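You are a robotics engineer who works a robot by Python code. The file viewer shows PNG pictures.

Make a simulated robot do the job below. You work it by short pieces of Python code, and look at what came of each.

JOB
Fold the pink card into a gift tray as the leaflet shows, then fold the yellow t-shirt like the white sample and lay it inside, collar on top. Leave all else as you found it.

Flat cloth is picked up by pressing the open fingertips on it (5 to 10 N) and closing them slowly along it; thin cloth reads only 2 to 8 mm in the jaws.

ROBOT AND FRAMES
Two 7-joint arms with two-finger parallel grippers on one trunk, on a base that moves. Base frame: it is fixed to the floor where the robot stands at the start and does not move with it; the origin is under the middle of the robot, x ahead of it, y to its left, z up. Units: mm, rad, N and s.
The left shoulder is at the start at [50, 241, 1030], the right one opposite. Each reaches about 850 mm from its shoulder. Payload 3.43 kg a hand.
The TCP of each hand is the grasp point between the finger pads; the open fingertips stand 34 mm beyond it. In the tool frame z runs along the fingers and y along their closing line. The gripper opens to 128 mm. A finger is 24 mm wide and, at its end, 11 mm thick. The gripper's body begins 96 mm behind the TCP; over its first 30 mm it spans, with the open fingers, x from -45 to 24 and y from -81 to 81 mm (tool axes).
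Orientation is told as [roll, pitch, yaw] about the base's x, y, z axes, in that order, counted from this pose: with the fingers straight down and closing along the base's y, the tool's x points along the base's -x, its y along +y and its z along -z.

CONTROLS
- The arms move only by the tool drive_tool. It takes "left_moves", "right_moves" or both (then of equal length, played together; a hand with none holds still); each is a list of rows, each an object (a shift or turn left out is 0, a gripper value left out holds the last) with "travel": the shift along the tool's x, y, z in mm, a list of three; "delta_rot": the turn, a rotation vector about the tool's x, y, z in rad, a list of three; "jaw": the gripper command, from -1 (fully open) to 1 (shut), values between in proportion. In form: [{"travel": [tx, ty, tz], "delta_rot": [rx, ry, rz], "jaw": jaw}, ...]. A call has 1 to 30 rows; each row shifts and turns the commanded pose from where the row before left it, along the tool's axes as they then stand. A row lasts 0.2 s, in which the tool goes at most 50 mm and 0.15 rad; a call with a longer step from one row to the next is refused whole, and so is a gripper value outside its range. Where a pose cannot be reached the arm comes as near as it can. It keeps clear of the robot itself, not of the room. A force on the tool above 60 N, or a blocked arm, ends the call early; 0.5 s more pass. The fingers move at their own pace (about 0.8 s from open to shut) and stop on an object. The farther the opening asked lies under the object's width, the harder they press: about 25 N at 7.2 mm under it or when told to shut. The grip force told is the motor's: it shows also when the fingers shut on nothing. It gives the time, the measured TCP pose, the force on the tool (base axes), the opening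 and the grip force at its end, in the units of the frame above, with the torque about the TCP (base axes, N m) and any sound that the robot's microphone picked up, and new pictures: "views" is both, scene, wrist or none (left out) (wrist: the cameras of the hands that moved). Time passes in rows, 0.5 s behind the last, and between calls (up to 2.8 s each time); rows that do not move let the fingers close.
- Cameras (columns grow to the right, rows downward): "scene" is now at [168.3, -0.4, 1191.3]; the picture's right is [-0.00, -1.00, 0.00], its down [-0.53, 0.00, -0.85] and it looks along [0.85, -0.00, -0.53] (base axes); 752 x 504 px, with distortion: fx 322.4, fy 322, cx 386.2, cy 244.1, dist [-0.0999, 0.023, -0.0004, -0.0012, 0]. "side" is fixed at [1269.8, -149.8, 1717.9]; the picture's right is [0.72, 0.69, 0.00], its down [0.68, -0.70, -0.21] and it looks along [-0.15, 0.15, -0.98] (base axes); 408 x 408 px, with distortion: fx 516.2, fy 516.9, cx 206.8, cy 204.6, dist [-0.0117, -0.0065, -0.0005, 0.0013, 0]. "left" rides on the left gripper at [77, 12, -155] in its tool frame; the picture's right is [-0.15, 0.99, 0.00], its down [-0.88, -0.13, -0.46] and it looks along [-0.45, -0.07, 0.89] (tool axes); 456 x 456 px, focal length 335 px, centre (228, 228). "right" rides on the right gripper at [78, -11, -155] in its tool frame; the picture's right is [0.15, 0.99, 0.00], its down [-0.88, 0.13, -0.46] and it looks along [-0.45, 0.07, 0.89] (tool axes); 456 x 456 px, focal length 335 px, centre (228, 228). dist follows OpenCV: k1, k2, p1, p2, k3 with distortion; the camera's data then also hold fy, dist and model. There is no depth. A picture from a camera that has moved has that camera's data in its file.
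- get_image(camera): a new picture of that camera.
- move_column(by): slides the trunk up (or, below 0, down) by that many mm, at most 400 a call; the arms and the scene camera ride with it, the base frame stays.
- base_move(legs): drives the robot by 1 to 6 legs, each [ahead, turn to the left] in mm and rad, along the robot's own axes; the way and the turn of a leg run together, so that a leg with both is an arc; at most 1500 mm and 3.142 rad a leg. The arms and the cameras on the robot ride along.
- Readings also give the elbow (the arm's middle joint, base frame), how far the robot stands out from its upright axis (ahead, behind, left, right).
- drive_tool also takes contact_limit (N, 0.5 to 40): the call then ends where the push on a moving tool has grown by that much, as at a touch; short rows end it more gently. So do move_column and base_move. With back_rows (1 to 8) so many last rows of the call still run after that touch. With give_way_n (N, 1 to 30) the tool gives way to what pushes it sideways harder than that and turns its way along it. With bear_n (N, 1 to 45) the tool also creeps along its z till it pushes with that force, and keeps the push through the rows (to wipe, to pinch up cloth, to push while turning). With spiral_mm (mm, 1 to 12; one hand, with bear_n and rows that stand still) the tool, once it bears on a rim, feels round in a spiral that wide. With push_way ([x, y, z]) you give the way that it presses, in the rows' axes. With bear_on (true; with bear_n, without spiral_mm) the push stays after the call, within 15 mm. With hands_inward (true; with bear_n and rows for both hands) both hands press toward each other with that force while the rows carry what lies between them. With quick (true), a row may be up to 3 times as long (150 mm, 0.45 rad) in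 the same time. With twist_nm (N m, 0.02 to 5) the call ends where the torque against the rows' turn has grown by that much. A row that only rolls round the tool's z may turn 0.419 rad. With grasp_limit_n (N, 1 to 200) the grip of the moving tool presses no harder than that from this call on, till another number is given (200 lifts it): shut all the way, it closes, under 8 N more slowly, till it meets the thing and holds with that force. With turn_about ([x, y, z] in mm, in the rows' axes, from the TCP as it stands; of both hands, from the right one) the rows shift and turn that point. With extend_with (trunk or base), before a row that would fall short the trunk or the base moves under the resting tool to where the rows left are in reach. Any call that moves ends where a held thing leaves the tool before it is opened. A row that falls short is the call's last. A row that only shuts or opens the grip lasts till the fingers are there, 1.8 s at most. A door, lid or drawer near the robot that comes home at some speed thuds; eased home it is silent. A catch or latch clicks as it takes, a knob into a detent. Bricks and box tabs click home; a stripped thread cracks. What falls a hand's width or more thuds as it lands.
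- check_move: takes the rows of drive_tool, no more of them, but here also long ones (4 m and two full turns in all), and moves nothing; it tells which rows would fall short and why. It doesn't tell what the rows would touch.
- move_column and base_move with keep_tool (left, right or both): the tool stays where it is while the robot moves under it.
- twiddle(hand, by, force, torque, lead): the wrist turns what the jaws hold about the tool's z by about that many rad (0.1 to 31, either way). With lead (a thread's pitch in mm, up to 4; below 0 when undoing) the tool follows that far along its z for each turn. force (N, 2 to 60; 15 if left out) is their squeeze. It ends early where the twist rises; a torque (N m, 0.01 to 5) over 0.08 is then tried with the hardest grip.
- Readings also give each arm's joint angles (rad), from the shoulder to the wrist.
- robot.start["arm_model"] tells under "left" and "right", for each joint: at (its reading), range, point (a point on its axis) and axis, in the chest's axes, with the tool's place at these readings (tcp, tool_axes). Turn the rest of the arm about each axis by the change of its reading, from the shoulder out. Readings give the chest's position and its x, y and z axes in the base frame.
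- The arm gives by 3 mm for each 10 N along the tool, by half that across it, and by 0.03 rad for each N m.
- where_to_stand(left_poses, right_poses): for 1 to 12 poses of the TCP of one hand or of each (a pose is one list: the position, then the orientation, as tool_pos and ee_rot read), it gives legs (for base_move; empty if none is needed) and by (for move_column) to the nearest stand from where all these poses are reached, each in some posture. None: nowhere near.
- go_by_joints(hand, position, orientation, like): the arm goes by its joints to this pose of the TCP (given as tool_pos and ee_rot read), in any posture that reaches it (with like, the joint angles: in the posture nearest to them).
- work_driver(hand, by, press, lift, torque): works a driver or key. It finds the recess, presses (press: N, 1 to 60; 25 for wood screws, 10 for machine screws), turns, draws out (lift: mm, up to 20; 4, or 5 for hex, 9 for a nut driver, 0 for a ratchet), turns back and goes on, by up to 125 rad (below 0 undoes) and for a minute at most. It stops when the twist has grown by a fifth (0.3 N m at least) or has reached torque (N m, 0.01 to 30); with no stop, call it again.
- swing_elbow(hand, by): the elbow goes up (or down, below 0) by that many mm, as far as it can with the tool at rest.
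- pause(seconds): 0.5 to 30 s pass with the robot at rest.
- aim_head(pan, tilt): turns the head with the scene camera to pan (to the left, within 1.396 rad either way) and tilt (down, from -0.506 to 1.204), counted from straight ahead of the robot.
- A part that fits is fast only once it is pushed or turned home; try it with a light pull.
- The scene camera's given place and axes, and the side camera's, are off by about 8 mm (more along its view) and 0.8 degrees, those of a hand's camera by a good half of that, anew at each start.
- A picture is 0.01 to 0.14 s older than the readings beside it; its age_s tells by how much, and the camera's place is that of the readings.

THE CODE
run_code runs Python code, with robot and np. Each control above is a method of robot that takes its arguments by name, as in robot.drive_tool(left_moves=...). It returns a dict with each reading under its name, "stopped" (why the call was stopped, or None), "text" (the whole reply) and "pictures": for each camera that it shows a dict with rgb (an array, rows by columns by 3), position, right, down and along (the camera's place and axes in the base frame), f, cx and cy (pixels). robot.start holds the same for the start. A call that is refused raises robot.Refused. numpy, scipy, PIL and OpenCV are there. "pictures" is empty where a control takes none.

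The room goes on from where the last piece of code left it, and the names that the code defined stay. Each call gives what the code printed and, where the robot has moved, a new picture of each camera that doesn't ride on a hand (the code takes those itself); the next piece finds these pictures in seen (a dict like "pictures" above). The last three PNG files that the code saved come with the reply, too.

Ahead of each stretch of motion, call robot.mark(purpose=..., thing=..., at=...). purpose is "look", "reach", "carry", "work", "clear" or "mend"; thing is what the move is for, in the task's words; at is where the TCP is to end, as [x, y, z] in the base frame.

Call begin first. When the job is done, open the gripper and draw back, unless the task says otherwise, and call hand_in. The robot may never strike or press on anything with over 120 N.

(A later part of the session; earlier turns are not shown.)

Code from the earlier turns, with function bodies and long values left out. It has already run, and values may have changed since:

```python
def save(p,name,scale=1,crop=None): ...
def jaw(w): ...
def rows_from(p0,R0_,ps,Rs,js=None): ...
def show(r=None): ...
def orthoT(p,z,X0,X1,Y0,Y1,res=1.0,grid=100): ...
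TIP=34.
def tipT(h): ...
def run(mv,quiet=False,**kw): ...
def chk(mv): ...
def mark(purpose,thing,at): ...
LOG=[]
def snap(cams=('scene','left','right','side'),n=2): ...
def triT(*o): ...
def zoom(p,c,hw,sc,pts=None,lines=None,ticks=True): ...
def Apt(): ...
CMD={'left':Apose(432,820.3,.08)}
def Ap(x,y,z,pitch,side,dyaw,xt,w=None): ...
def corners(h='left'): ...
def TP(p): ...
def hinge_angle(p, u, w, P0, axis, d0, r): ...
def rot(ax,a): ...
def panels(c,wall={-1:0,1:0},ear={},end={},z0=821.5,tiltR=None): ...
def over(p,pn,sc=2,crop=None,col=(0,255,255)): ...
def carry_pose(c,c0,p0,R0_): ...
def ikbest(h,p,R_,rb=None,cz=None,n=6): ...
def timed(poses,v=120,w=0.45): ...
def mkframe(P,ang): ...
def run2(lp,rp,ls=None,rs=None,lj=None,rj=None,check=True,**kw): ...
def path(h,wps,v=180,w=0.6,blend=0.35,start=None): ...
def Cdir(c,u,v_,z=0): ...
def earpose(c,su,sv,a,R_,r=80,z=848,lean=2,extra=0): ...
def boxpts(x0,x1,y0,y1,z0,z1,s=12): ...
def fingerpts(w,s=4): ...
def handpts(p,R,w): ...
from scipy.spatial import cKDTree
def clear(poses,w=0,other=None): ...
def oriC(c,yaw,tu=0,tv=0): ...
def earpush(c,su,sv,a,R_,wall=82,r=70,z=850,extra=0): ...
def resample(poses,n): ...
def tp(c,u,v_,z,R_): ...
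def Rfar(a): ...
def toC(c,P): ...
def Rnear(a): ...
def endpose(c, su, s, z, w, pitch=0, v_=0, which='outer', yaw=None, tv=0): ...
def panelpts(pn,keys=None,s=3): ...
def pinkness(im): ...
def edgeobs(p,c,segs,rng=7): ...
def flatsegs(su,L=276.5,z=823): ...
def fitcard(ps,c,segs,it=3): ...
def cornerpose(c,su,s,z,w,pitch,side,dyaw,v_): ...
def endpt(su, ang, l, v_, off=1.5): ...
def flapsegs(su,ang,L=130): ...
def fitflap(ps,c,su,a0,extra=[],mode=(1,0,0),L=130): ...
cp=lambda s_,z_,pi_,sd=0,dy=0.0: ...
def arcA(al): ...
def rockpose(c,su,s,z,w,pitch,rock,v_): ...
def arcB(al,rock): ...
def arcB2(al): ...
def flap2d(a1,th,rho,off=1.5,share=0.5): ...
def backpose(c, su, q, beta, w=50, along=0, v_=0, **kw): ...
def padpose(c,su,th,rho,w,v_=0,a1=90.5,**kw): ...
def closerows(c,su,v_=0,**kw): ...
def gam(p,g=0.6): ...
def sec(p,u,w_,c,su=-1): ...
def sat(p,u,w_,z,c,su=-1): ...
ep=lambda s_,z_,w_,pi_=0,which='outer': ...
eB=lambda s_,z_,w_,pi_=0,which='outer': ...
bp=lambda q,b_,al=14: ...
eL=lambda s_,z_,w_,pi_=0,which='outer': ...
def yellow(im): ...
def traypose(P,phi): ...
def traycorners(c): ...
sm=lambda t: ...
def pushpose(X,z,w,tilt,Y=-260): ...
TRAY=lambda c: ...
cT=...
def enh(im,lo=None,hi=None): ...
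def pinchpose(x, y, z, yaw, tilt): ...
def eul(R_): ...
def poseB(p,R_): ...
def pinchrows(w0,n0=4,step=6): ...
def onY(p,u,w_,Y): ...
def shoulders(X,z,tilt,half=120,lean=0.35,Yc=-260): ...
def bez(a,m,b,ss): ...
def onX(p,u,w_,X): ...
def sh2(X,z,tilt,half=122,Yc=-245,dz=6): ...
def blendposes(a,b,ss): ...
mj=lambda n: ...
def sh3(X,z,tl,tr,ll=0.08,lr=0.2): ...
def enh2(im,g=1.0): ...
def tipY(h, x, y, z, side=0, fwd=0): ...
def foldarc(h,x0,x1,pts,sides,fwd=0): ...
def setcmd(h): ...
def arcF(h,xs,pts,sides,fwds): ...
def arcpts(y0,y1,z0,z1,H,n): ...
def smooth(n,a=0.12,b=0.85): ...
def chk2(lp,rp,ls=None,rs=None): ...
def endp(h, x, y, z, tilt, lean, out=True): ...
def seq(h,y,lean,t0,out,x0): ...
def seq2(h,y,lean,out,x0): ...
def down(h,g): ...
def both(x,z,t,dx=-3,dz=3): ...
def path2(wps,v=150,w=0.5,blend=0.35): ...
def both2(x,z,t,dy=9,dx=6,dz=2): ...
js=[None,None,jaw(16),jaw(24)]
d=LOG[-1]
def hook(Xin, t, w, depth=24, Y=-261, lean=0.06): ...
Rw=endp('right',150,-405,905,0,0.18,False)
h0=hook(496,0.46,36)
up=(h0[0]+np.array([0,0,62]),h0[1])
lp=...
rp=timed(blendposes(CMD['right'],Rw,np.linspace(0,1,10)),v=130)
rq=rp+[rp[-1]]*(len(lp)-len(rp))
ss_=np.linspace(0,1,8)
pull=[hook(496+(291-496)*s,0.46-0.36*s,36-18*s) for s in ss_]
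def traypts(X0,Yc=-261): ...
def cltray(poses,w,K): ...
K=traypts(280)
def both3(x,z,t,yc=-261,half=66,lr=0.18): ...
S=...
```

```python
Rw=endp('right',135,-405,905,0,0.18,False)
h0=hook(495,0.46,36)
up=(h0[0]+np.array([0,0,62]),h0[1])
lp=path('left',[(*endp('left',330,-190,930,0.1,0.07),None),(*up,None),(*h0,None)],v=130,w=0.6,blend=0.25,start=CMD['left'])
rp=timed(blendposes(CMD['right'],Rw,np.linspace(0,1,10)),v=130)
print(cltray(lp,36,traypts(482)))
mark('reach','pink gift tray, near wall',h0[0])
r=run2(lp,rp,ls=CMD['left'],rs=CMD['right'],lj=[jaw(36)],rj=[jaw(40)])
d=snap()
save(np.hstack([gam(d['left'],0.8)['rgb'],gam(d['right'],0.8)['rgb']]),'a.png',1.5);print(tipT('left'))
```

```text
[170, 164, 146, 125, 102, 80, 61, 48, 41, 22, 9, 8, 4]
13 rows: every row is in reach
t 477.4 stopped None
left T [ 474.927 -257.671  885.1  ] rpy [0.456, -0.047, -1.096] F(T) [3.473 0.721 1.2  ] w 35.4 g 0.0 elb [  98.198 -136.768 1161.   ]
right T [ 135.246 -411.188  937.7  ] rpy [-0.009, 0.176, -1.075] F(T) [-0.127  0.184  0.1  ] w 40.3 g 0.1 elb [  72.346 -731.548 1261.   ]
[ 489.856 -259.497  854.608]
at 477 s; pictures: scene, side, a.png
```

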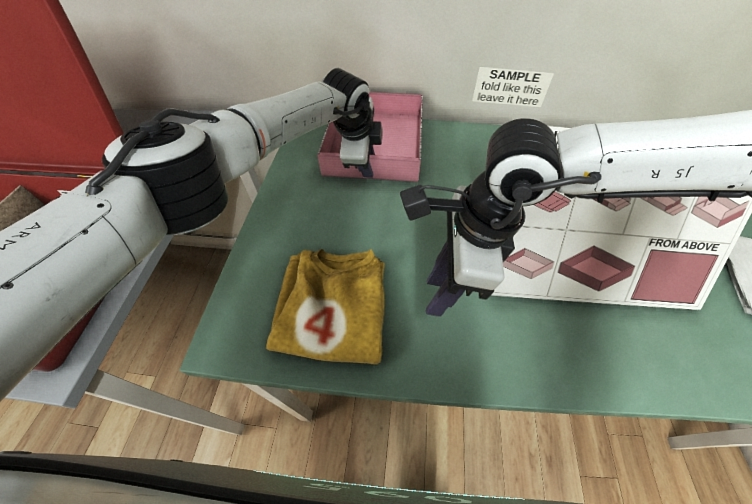

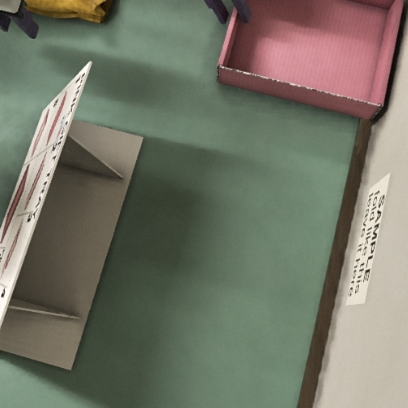

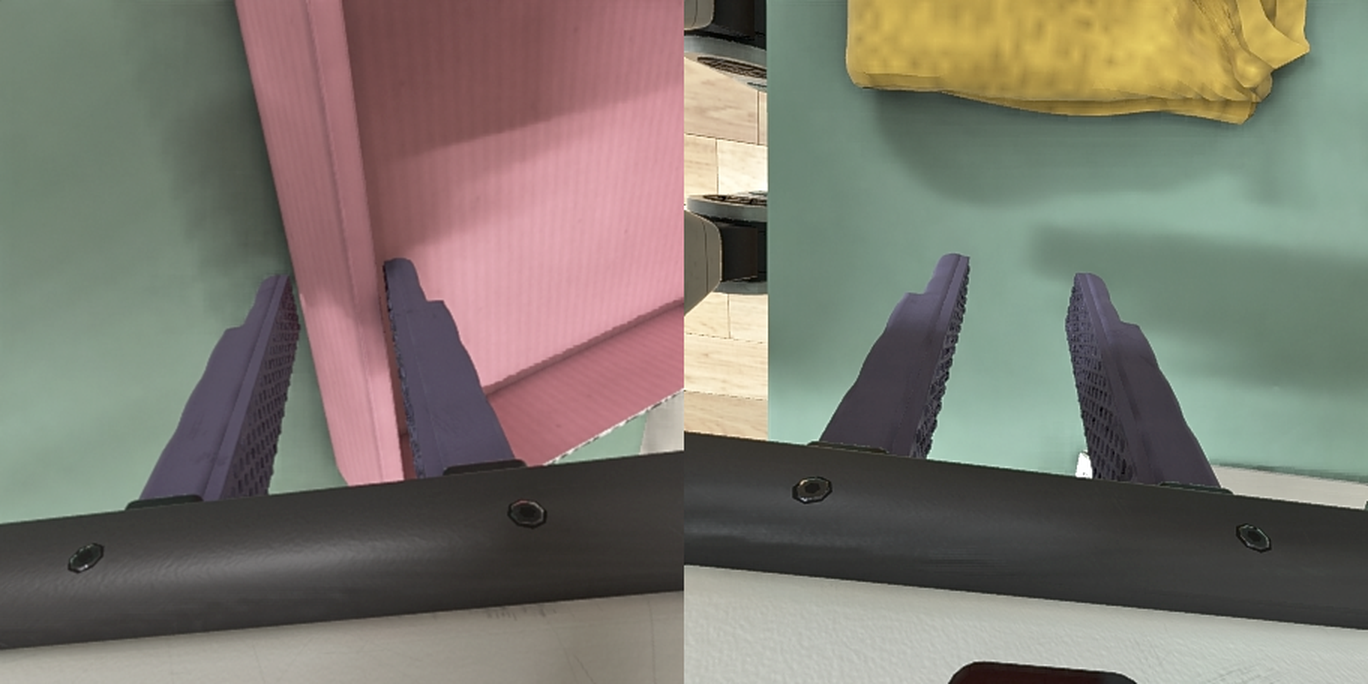

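```python
n=14;wt=np.ones(n);wt[[0,-1]]=0.3;wt[[1,-2]]=0.6;wt[[2,-3]]=0.9
s_=np.cumsum(wt)/wt.sum()
ws=np.interp(s_,[0,0.6,0.9,1],[36,36,20,20])
pull=[hook(495+(289-495)*s,np.interp(s,[0,0.7,1],[0.46,0.12,0.08]),w,depth=24-3*s) for s,w in zip(s_,ws)]
js=[None]*n
for i in range(n-1):
    if abs(ws[i+1]-ws[i])>0.1: js[i]=jaw(ws[i+1])
print(np.round(ws),js)
mv={'left_moves':rows_from(*CMD['left'],[a for a,b in pull],[b for a,b in pull],js)}
c=chk(mv)
if 'every row' in c['text']:
    mark('carry','pink gift tray',pull[-1][0])
    r=run(mv);CMD['left']=pull[-1]
    d=snap()
    save(np.hstack([gam(d['left'],0.8)['rgb'],gam(d['right'],0.8)['rgb']]),'a.png',1.5);print(tipT('left'))
    cT2=(280+148,-261,np.pi/2)
    o1=over(d['scene'],TRAY(cT2),3,(270,110,470,300));o2=over(d['side'],TRAY(cT2),3,(80,0,300,120))
    save(np.array(o1),'b.png');save(np.array(o2),'c.png')
```

```text
[36. 36. 36. 36. 36. 36. 36. 36. 32. 28. 23. 20. 20. 20.] [None, None, None, None, None, None, None, 0.49784482758620685, 0.569683908045977, 0.6415229885057471, 0.6875, None, None, None]
14 rows: every row is in reach
t 480.5 stopped None
left T [ 278.006 -257.92   897.4  ] rpy [0.08, -0.051, -1.07] F(T) [ 0.566 -0.424 -1.2  ] w 19.8 g 0.2 elb [  85.165   -6.499 1186.   ]
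right T [ 135.246 -411.188  937.7  ] rpy [-0.009, 0.176, -1.075] F(T) [-0.679 -0.198 -0.2  ] w 40.3 g 0.1 elb [  72.394 -731.461 1260.   ]
[ 280.723 -259.648  863.553]
at 481 s; pictures: scene, side, a.png, b.png, c.png
```

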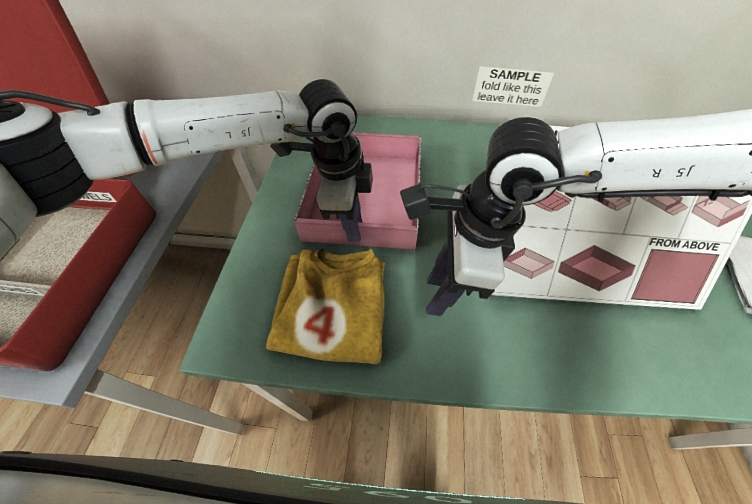

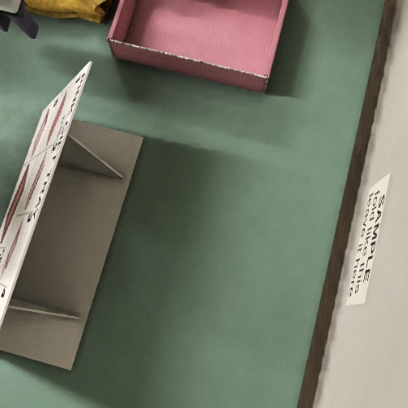

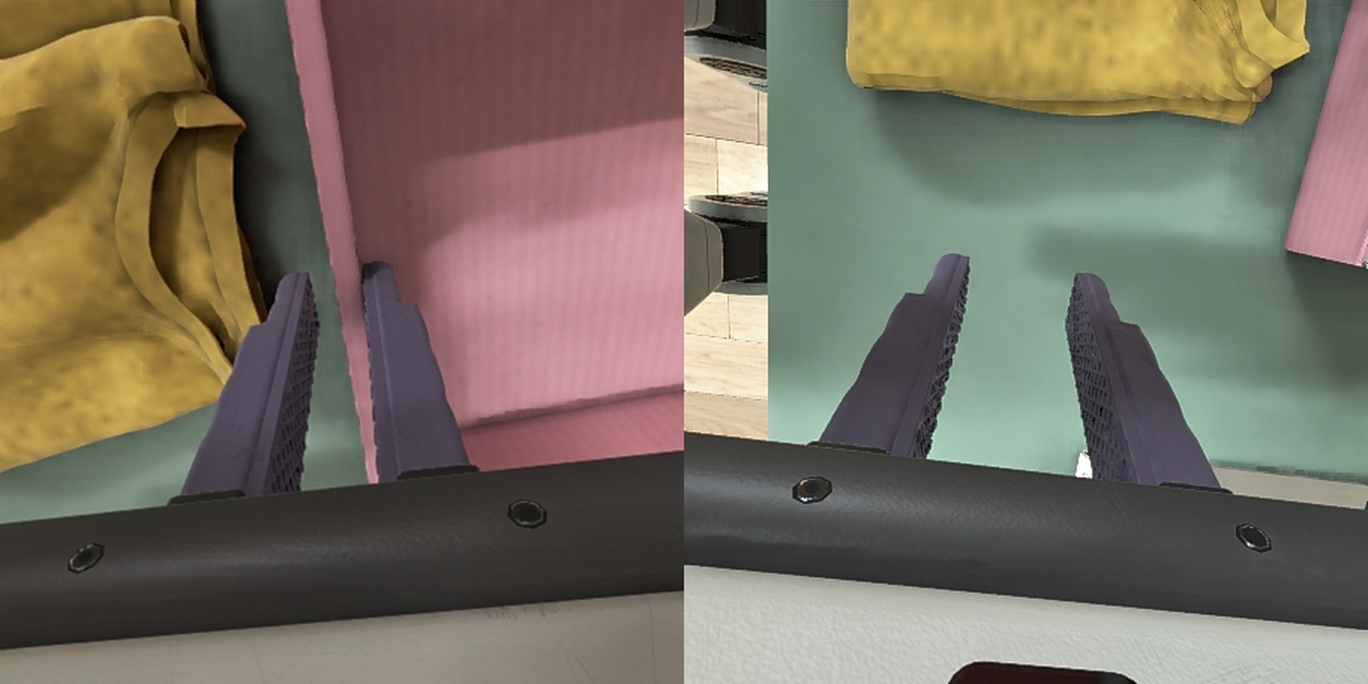

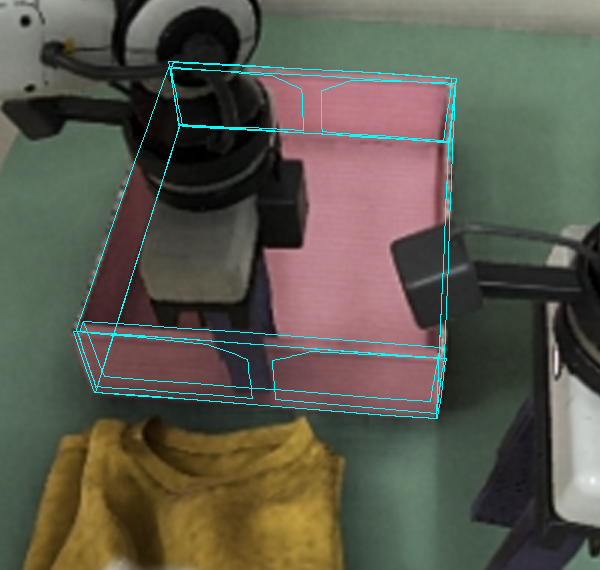

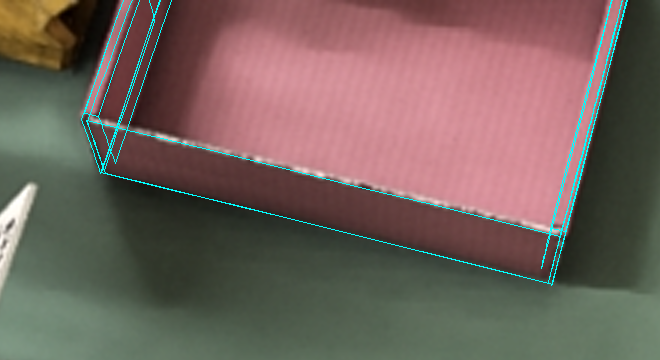

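```python
show()
d=LOG[-1];d0=LOG[-3]
print([ (i,L_['st']['t']) for i,L_ in list(enumerate(LOG))[-4:]])
save(np.hstack([zoom(gam(d['scene']),(305,265),30,10),zoom(gam(d['scene']),(370,265),30,10)]),'a.png')
save(np.hstack([zoom(gam(d0['left'],0.8),(210,160),55,6),zoom(gam(d['left'],0.8),(120,60),55,6)]),'b.png')
save(np.hstack([zoom(gam(d['right'],0.8),(385,50),50,6),zoom(gam(d['side'],0.8),(95,15),25,12)]),'c.png')
```

```text
t 480.5 stopped None
left T [ 278.006 -257.92   897.4  ] rpy [0.08, -0.051, -1.07] F(T) [ 0.566 -0.424 -1.2  ] w 19.8 g 0.2 elb [  85.165   -6.499 1186.   ]
right T [ 135.246 -411.188  937.7  ] rpy [-0.009, 0.176, -1.075] F(T) [-0.679 -0.198 -0.2  ] w 40.3 g 0.1 elb [  72.394 -731.461 1260.   ]
[(124, 466.2), (125, 474.2), (126, 477.4), (127, 480.5)]
at 481 s; pictures: a.png, b.png, c.png
```

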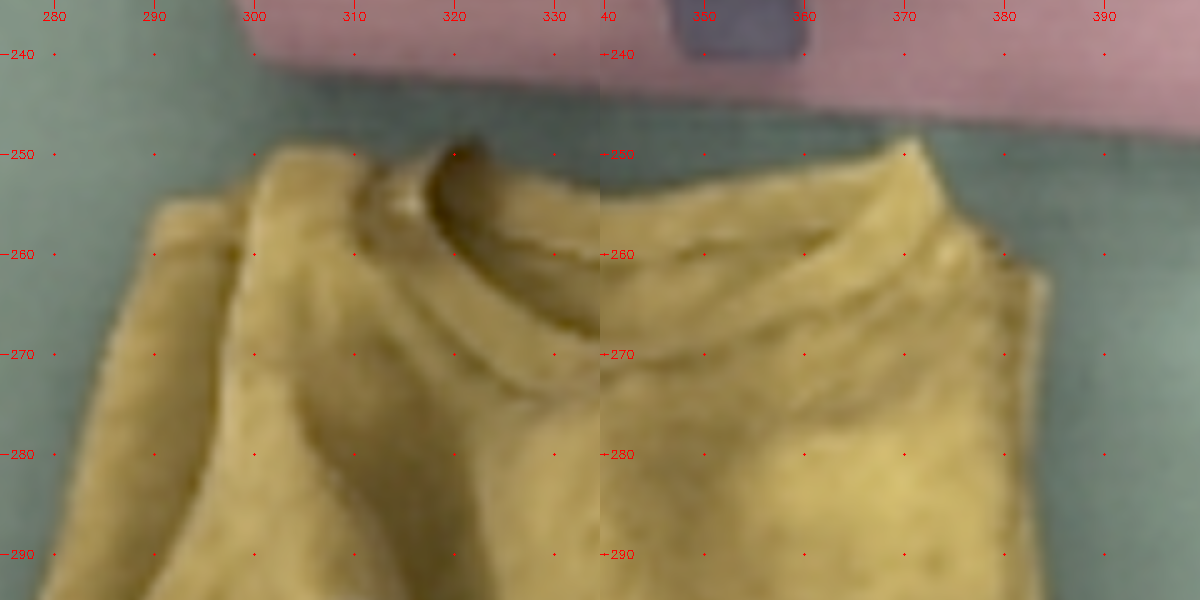

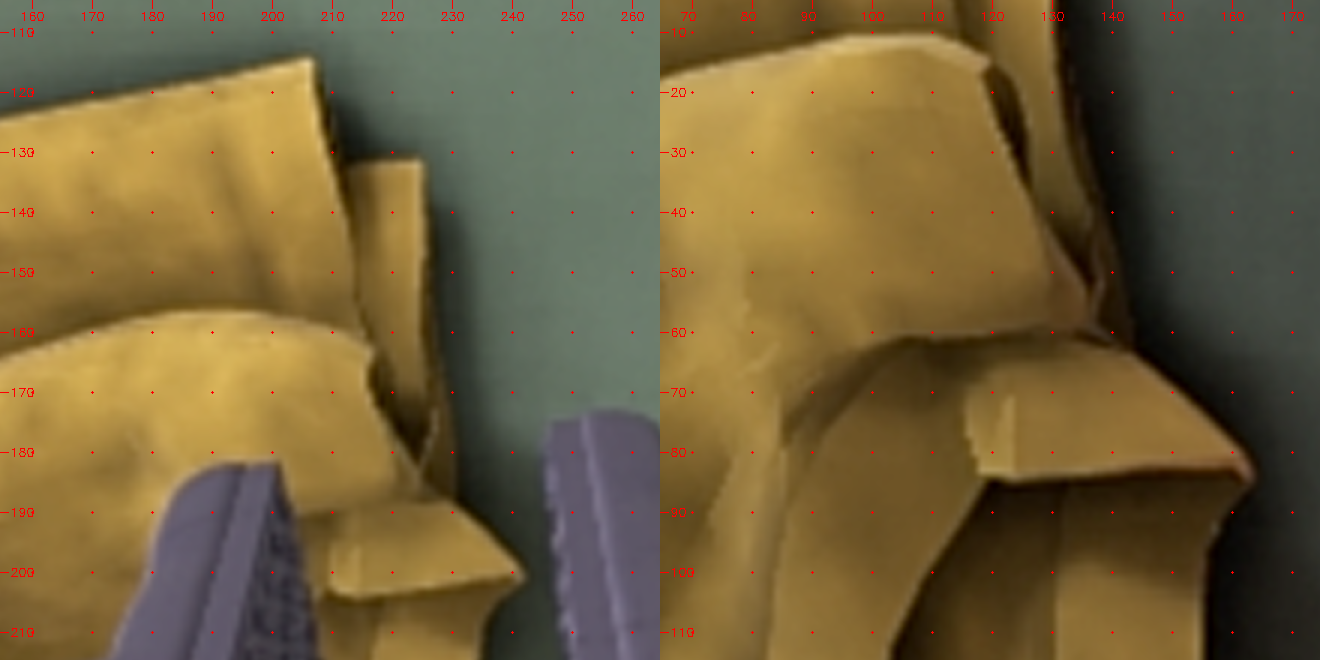

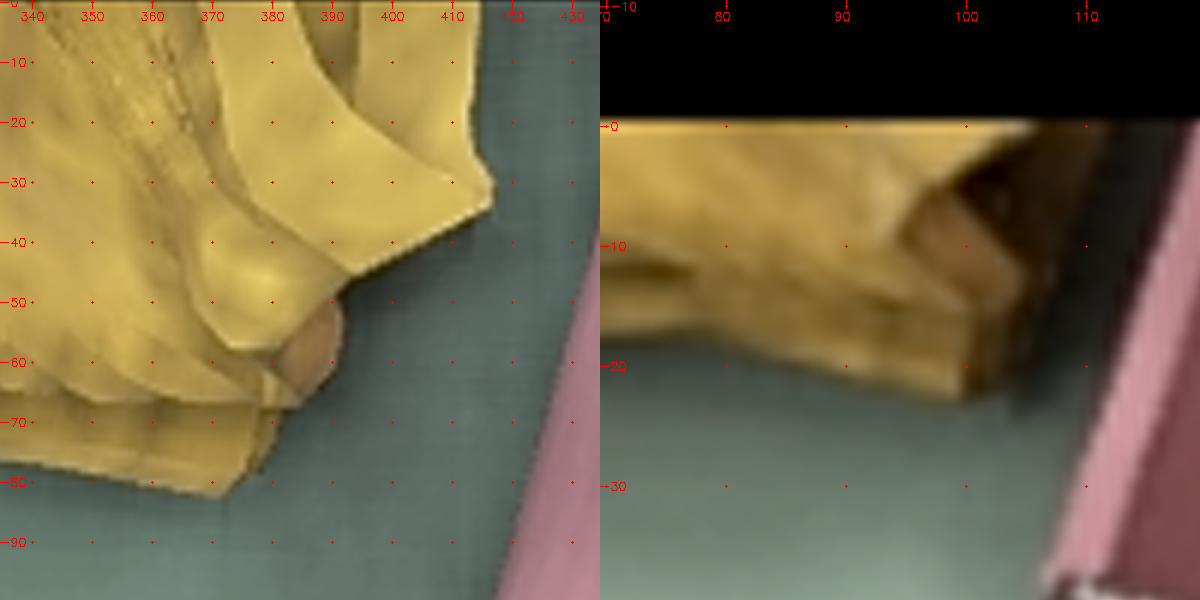

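```python
S_,L0,L1,R1,SD=d['scene'],d0['left'],d['left'],d['right'],d['side']
print('L neck',triT((L0,242,200.5),(L1,163.5,84.5),(S_,322,248.5)))
print('L shoulder',triT((L0,216.5,163),(L1,119.5,15),(S_,302.5,249.5)))
print('L hem outer',triT((L0,207,114.5),(S_,290.5,255)))
print('R neck',triT((R1,416.5,32),(S_,370.5,248.5)))
print('R shoulder',triT((R1,390,58),(SD,103,12),(S_,378.5,258)))
print('R hem outer',triT((R1,372,82.5),(SD,100,23),(S_,384.5,262.5)))
print('hem low L', [onX(L0,225,131.5,x).round(0) for x in (240,243,246)])
save(np.hstack([orthoT(gam(L0,0.8),823,180,290,-230,-120,0.2,10),orthoT(gam(d0['right'],0.8),823,180,290,-350,-240,0.2,10)]),'a.png')
```

```text
L neck (array([ 255.04 , -196.188,  836.386]), [0.3, 1.1, 0.8])
L shoulder (array([ 242.683, -161.209,  844.918]), [0.6, 0.9, 0.5])
L hem outer (array([ 238.068, -132.294,  827.82 ]), [1.7, 1.7])
R neck (array([ 239.495, -294.45 ,  871.016]), [0.0, 0.0])
R shoulder (array([ 240.57 , -305.54 ,  841.877]), [1.7, 1.9, 3.3])
R hem outer (array([ 237.927, -319.809,  828.969]), [1.1, 0.4, 0.9])
hem low L [array([ 240., -154.,  794.]), array([ 243., -150.,  806.]), array([ 246., -147.,  819.])]
at 481 s; pictures: a.png
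```

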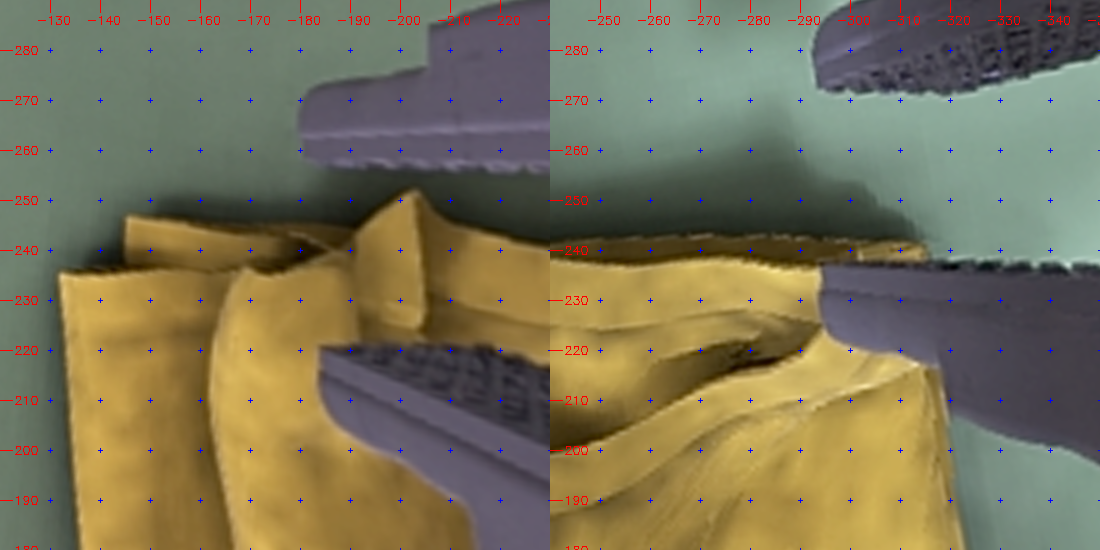

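```python
K=traypts(280)
Lg=endp('left',229,-168,840,-0.11,0.08);Rg=endp('right',227,-305,840,-0.11,0.18,False)
upz=lambda g,z:(g[0]+np.array([0,0,z]),g[1])
l0=(CMD['left'][0]+np.array([3,0,10]),CMD['left'][1])
lp=path('left',[(*l0,None),(*endp('left',283,-258,912,0.04,0.06),None),(*upz(Lg,68),None),(*Lg,None)],v=95,w=0.5,blend=0.3,start=CMD['left'])
rp=path('right',[(*upz(Rg,66),None),(*Rg,None)],v=110,w=0.5,blend=0.3,start=CMD['right'])
print(len(lp),len(rp));rp=[CMD['right']]*(len(lp)-len(rp)+1)+rp;lp=lp+[lp[-1]]
print(np.array([clear([b],42,other=(*a,42))[0] for a,b in zip(lp,rp)]).T)
print(cltray(lp[:5],20,K),cltray(lp[5:],42,K),cltray(rp,42,K));print([round((a+TIP*b[:,2])[2]) for a,b in lp])
chk2(lp+[upz(Lg,-15)],rp+[upz(Rg,-15)])
```

```text
13 11
[[ 90.  90.  90.  88.  87.  90.  97. 106. 118. 132. 137. 137. 136. 134.]
 [570. 570. 570. 562. 547. 528. 509. 491. 473. 456. 449. 449. 449. 449.]
 [ 64.  60.  62.  63.  63.  64.  66.  67.  62.  48.  43.  42.  42.  44.]]
[3, 5, 18, 25, 24] [22, 21, 22, 20, 17, 10, 9, 8, 8] [116, 116, 116, 110, 98, 84, 70, 57, 44, 30, 21, 12, 11, 10]
[871, 886, 904, 911, 911, 910, 909, 908, 898, 880, 862, 847, 840, 840]
15 rows: every row is in reach
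at 481 s; pictures: scene, side
```

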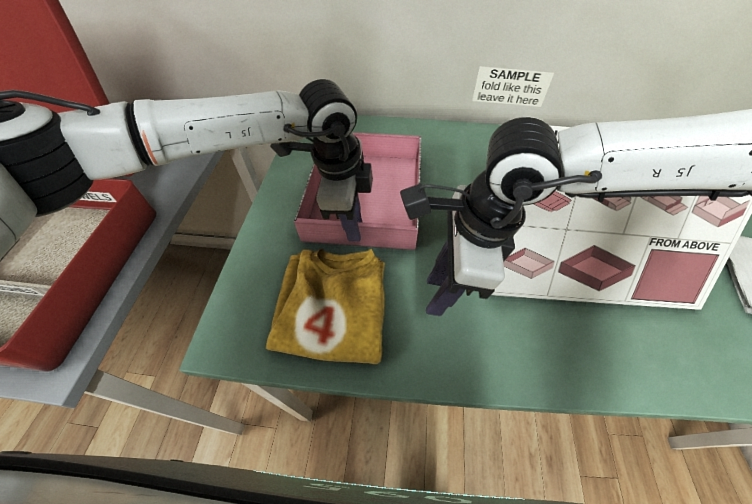

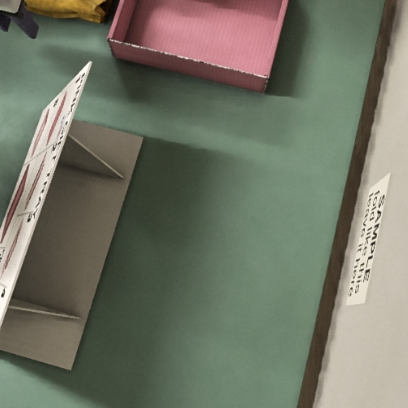

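```python
mark('reach','folded yellow t-shirt, shoulder corners',Lg[0])
r=run2(lp,rp,ls=CMD['left'],rs=CMD['right'],lj=[None]*3+[jaw(42)],rj=[None]*3+[jaw(42)])
d=snap()
save(np.hstack([gam(d['left'],0.8)['rgb'],gam(d['right'],0.8)['rgb']]),'a.png',1.5);print(tipT('left'),tipT('right'))
```

```text
14 rows: every row is in reach
t 483.9 stopped None
left T [ 232.223 -164.556  873.8  ] rpy [-0.114, -0.075, -1.059] F(T) [ 1.767  1.769 -1.3  ] w 41.6 g 0.0 elb [  49.12    58.845 1173.   ]
right T [ 230.654 -311.912  872.   ] rpy [-0.113, 0.173, -1.091] F(T) [-1.053  0.576  1.1  ] w 40.3 g 0.0 elb [ 104.302 -596.158 1194.   ]
[ 228.383 -167.128  840.116] [ 226.944 -306.017  838.721]
at 486 s; pictures: scene, side, a.png
```

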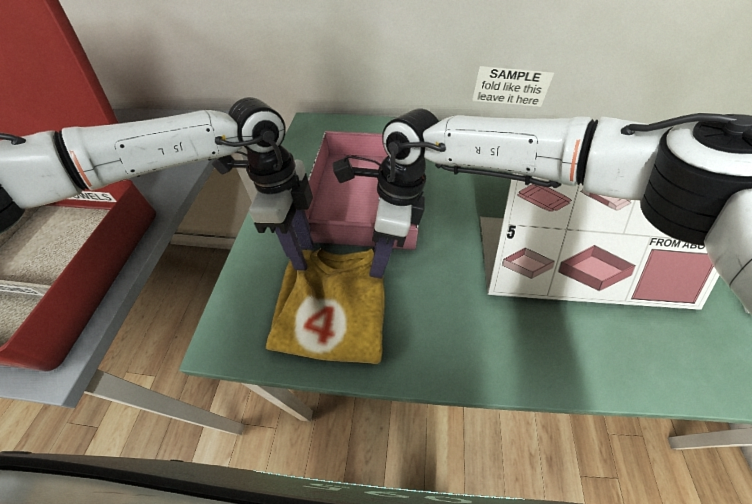

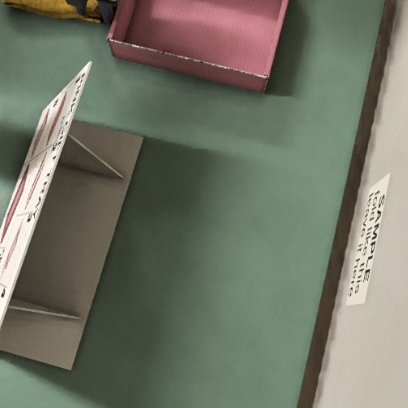

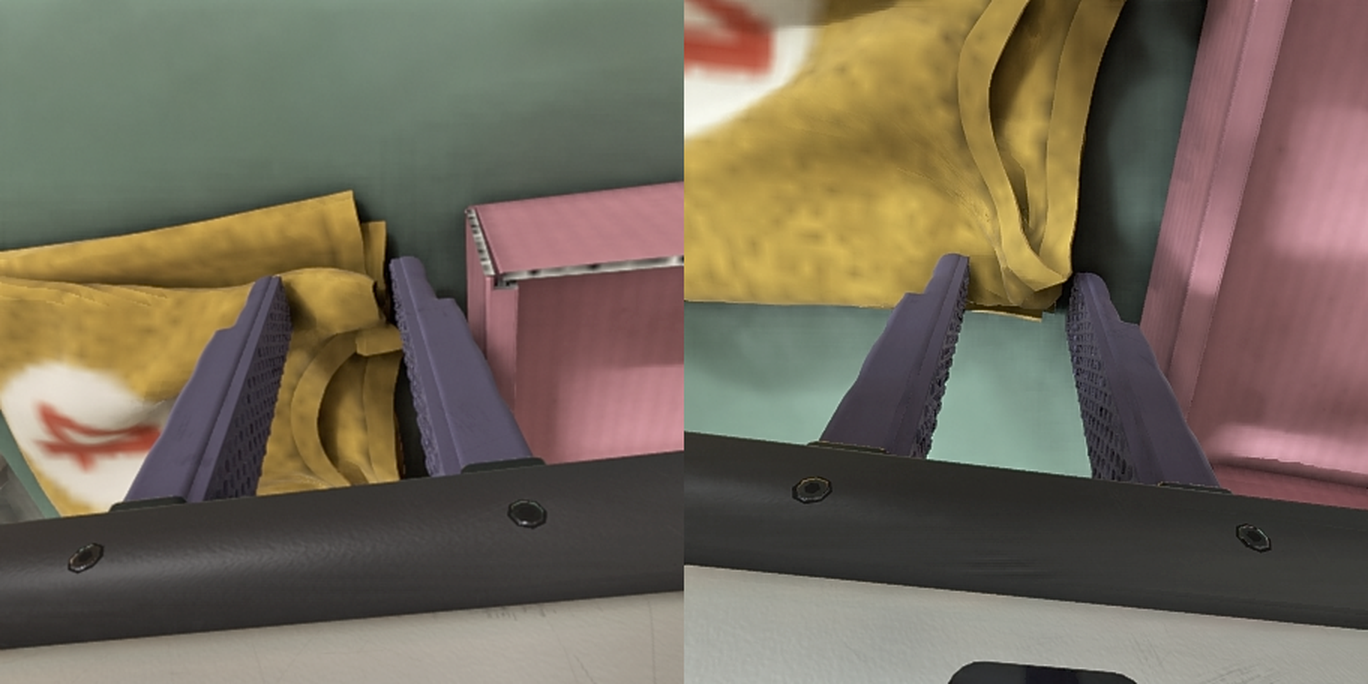

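```python
lp=[(CMD['left'][0]+np.array([x,0,-z]),CMD['left'][1]) for x,z in((0.5,4),(1,8),(1.5,11))]
rp=[(CMD['right'][0]+np.array([x,0,-z]),CMD['right'][1]) for x,z in((0.3,3),(0.6,7),(1,9))]
r=run2(lp,rp,ls=CMD['left'],rs=CMD['right'],check=False);print(tipT('left'),tipT('right'))
def prow(h):
    R_=CMD[h][1];t=[float(x) for x in R_.T@np.array([-2.0,0,0])]
    return [{}]*4+[{'jaw':jaw(w),'travel':t} for w in (36,30,24,18,12)]+[{'jaw':1.0}]+[{}]*3
r=run({'left_moves':prow('left'),'right_moves':prow('right')},bear_n=8);setcmd('left');setcmd('right')
d=snap()
save(np.hstack([gam(d['left'],0.8)['rgb'],gam(d['right'],0.8)['rgb']]),'a.png',1.5);print(tipT('left'),tipT('right'))
save(np.hstack([zoom(gam(d['left'],0.7),(228,180),60,6,ticks=False),zoom(gam(d['right'],0.7),(228,180),60,6,ticks=False)]),'b.png')
```

```text
t 487.3 stopped None
left T [ 233.987 -164.04   862.5  ] rpy [-0.115, -0.075, -1.059] F(T) [0.729 1.539 0.7  ] w 41.8 g 0.0 elb [  49.913   56.13  1167.   ]
right T [ 231.373 -311.849  862.9  ] rpy [-0.115, 0.173, -1.092] F(T) [-0.702  0.384  1.6  ] w 40.3 g 0.1 elb [ 104.385 -593.923 1188.   ]
[ 230.113 -166.613  828.82 ] [ 227.601 -305.95   829.629]
t 495.0 stopped None
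left T [ 224.957 -166.164  860.1  ] rpy [-0.108, -0.08, -1.061] F(T) [ 1.587 -0.641  8.2  ] w 7.5 g 12.8 elb [  46.091   61.643 1166.   ]
right T [ 221.735 -309.878  859.9  ] rpy [-0.113, 0.187, -1.091] F(T) [-0.391  0.328  8.   ] w 5.1 g 25.5 elb [ 104.218 -598.392 1187.   ]
left_mean force [1.66, 0.4, 8.17]
right_mean force [-0.53, 0.09, 7.94]
[ 221.316 -168.897  826.406] [ 218.035 -303.518  826.706]
at 495 s; pictures: scene, side, a.png, b.png
```

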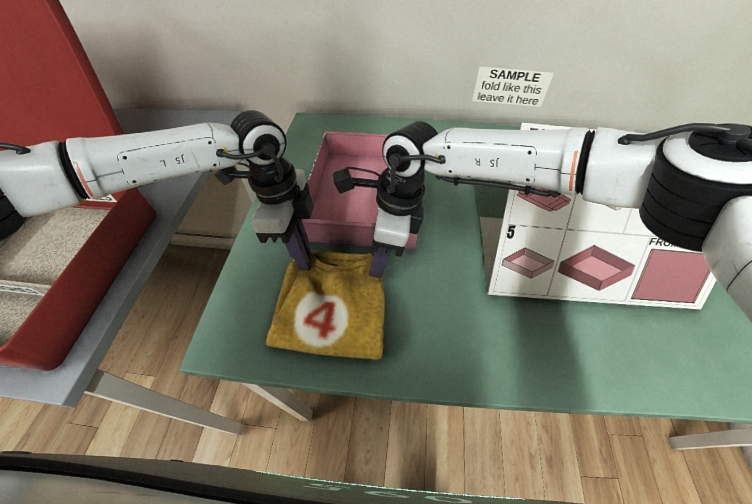

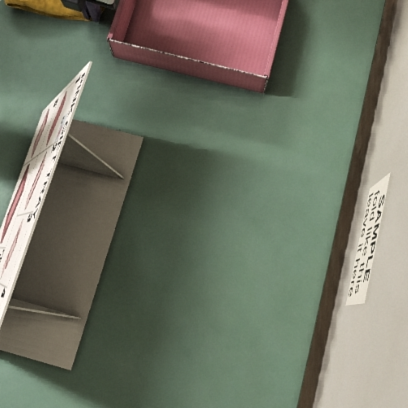

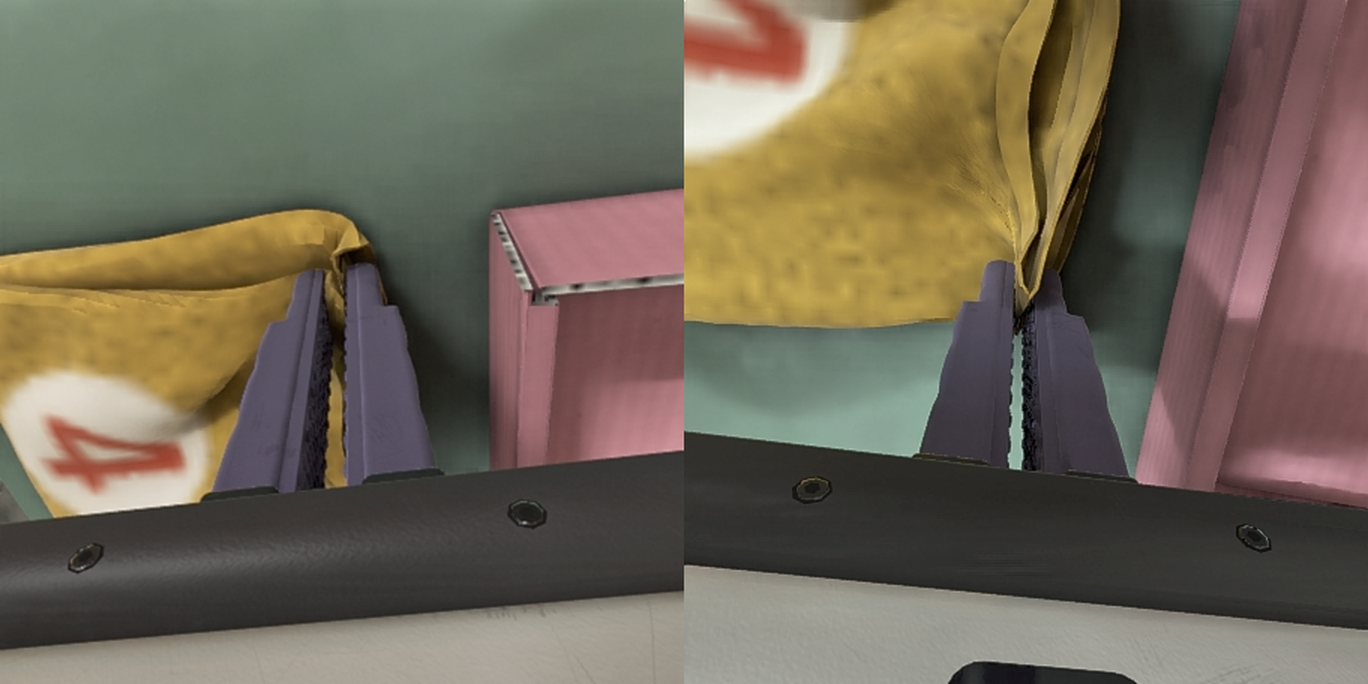

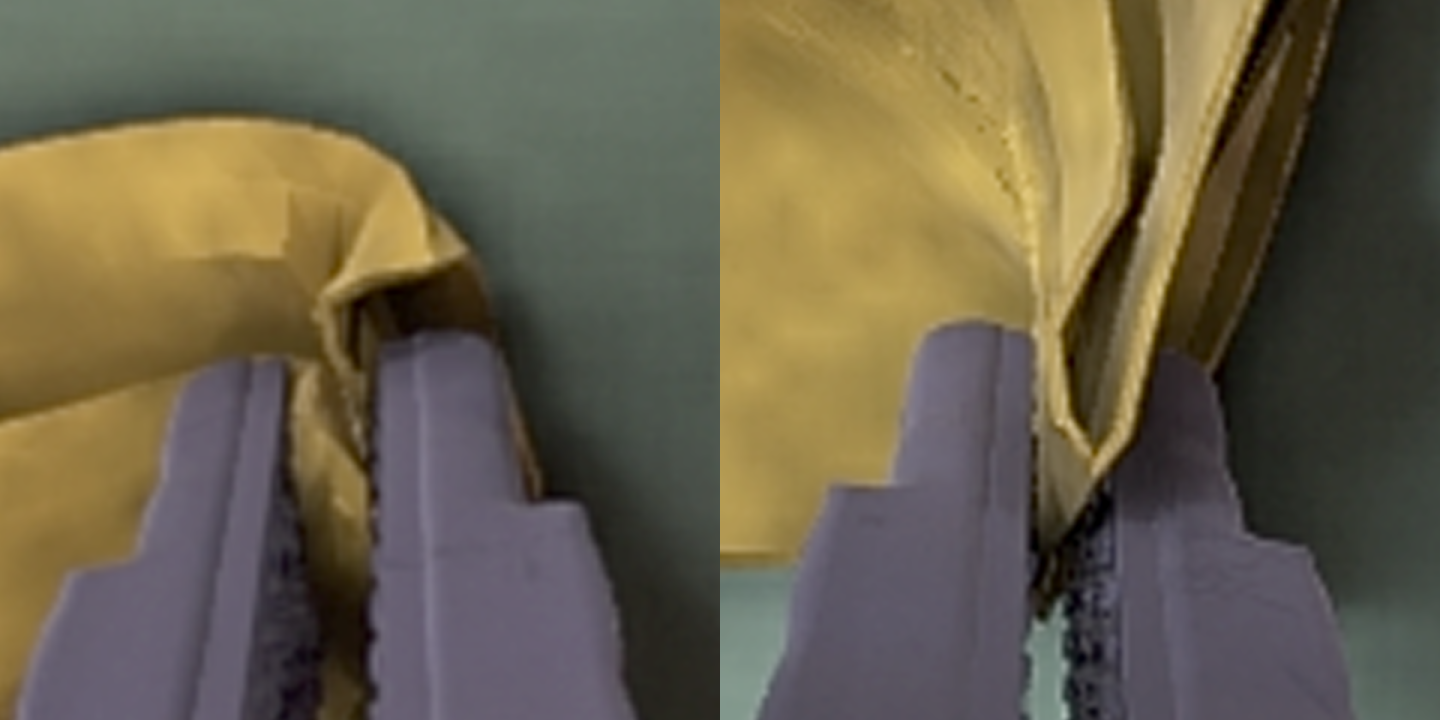

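```python
def both4(x,z,t,yc=-236.2,half=67.3,lr=0.18,dx=-2,dz=0.5): return endp('left',x,yc+half,z,t,0.08),endp('right',x+dx,yc-half,z+dz,t,lr,False)
lp,rp=path2([both4(219,850,-0.11),both4(210,905,-0.09)],v=70)
mark('carry','folded yellow t-shirt',endp('left',468,-194,850,0.55,0.08)[0])
r=run2(lp,rp,ls=CMD['left'],rs=CMD['right'])
d=snap()
save(np.hstack([gam(d['left'],0.8)['rgb'],gam(d['right'],0.8)['rgb']]),'a.png',1.5);print(tipT('left'),tipT('right'))
save(np.hstack([zoom(gam(d['scene'],0.8),(325,300),80,4,ticks=False),zoom(gam(d['side'],0.7),(60,40),64,5,ticks=False)]),'b.png')
```

```text
8 rows: every row is in reach
t 497.6 stopped None
left T [ 212.054 -165.368  936.7  ] rpy [-0.101, -0.073, -1.061] F(T) [ 0.885 -0.257 -0.5  ] w 6.6 g 11.7 elb [  39.576   78.892 1199.   ]
right T [ 210.276 -308.734  937.2  ] rpy [-0.094, 0.171, -1.086] F(T) [-0.257 -0.885 -0.4  ] w 4.8 g 25.0 elb [ 105.868 -614.117 1234.   ]
[ 208.647 -167.865  902.963] [ 207.179 -302.923  903.844]
at 498 s; pictures: scene, side, a.png, b.png
```

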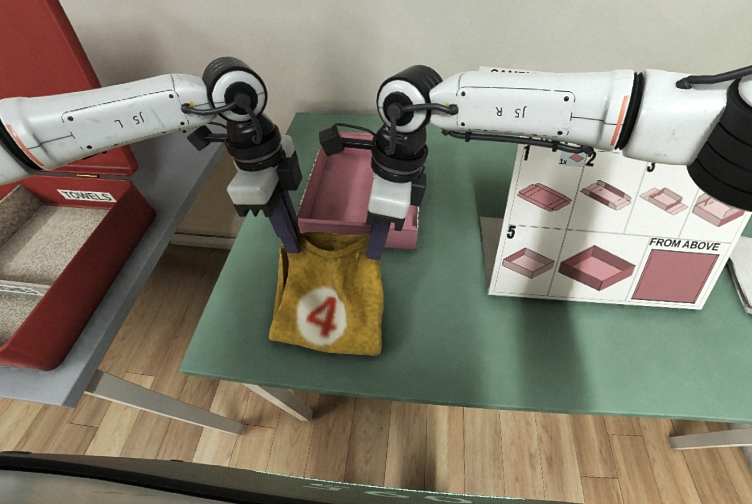

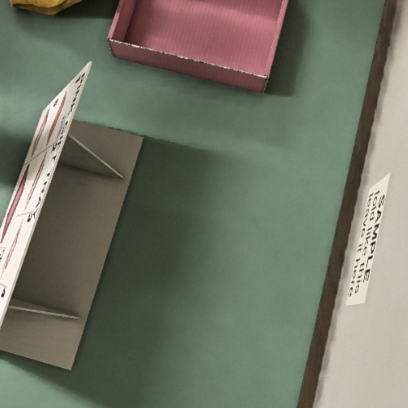

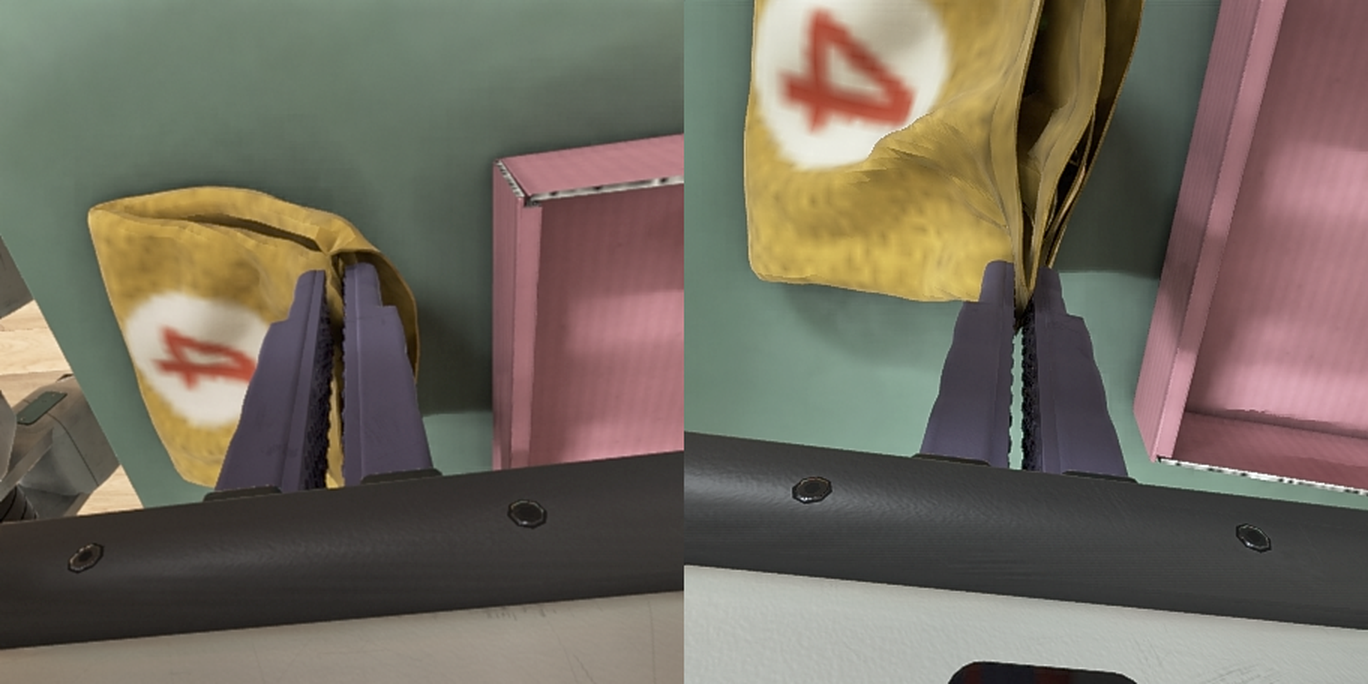

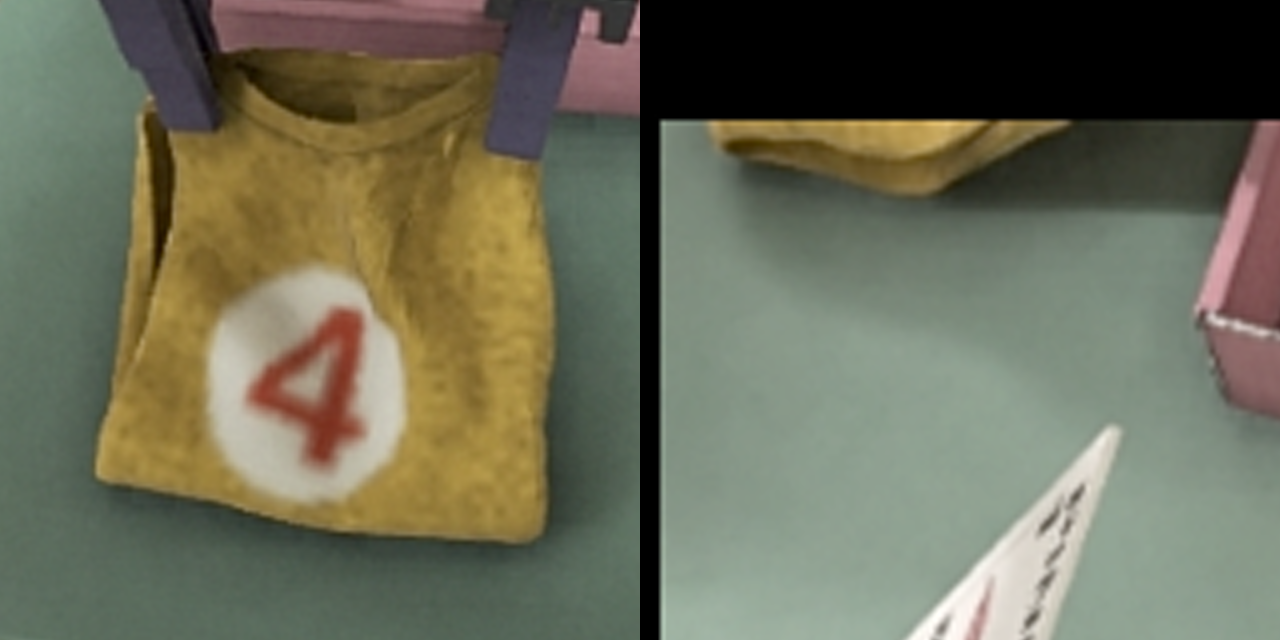

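```python
lp,rp=path2([both4(195,990,-0.05),both4(200,1088,0.0,-242),both4(322,1088,0.15,-262)],v=105,blend=0.3)
print(clear(rp,5).min(0));print([((a+TIP*b[:,2]).round()[[0,2]]).tolist() for a,b in lp])
r=run2(lp,rp,ls=CMD['left'],rs=CMD['right'])
d=snap()
save(np.hstack([gam(d['left'],0.8)['rgb'],gam(d['right'],0.8)['rgb']]),'a.png',1.5);print(tipT('left'),tipT('right'))
save(np.hstack([zoom(gam(d['scene'],0.8),(345,170),90,4),zoom(gam(d['side'],0.7),(120,60),90,4)]),'b.png')
```

```text
[141. 451. 999.]
[[209.0, 913.0], [206.0, 929.0], [202.0, 949.0], [199.0, 969.0], [197.0, 989.0], [196.0, 1009.0], [197.0, 1029.0], [198.0, 1050.0], [200.0, 1070.0], [214.0, 1085.0], [234.0, 1088.0], [255.0, 1088.0], [276.0, 1088.0], [297.0, 1088.0], [314.0, 1088.0], [322.0, 1088.0]]
16 rows: every row is in reach
t 501.4 stopped None
left T [ 316.75  -192.373 1117.8  ] rpy [0.14, -0.07, -1.082] F(T) [-0.649 -1.811  0.7  ] w 6.6 g 10.7 elb [  70.609   23.135 1280.   ]
right T [ 315.52  -333.074 1119.3  ] rpy [0.143, 0.166, -1.042] F(T) [-1.126 -0.182  0.6  ] w 4.8 g 24.5 elb [  93.276 -603.801 1318.   ]
[ 321.465 -194.786 1084.215] [ 320.209 -327.381 1086.11 ]
at 503 s; pictures: scene, side, a.png, b.png
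```

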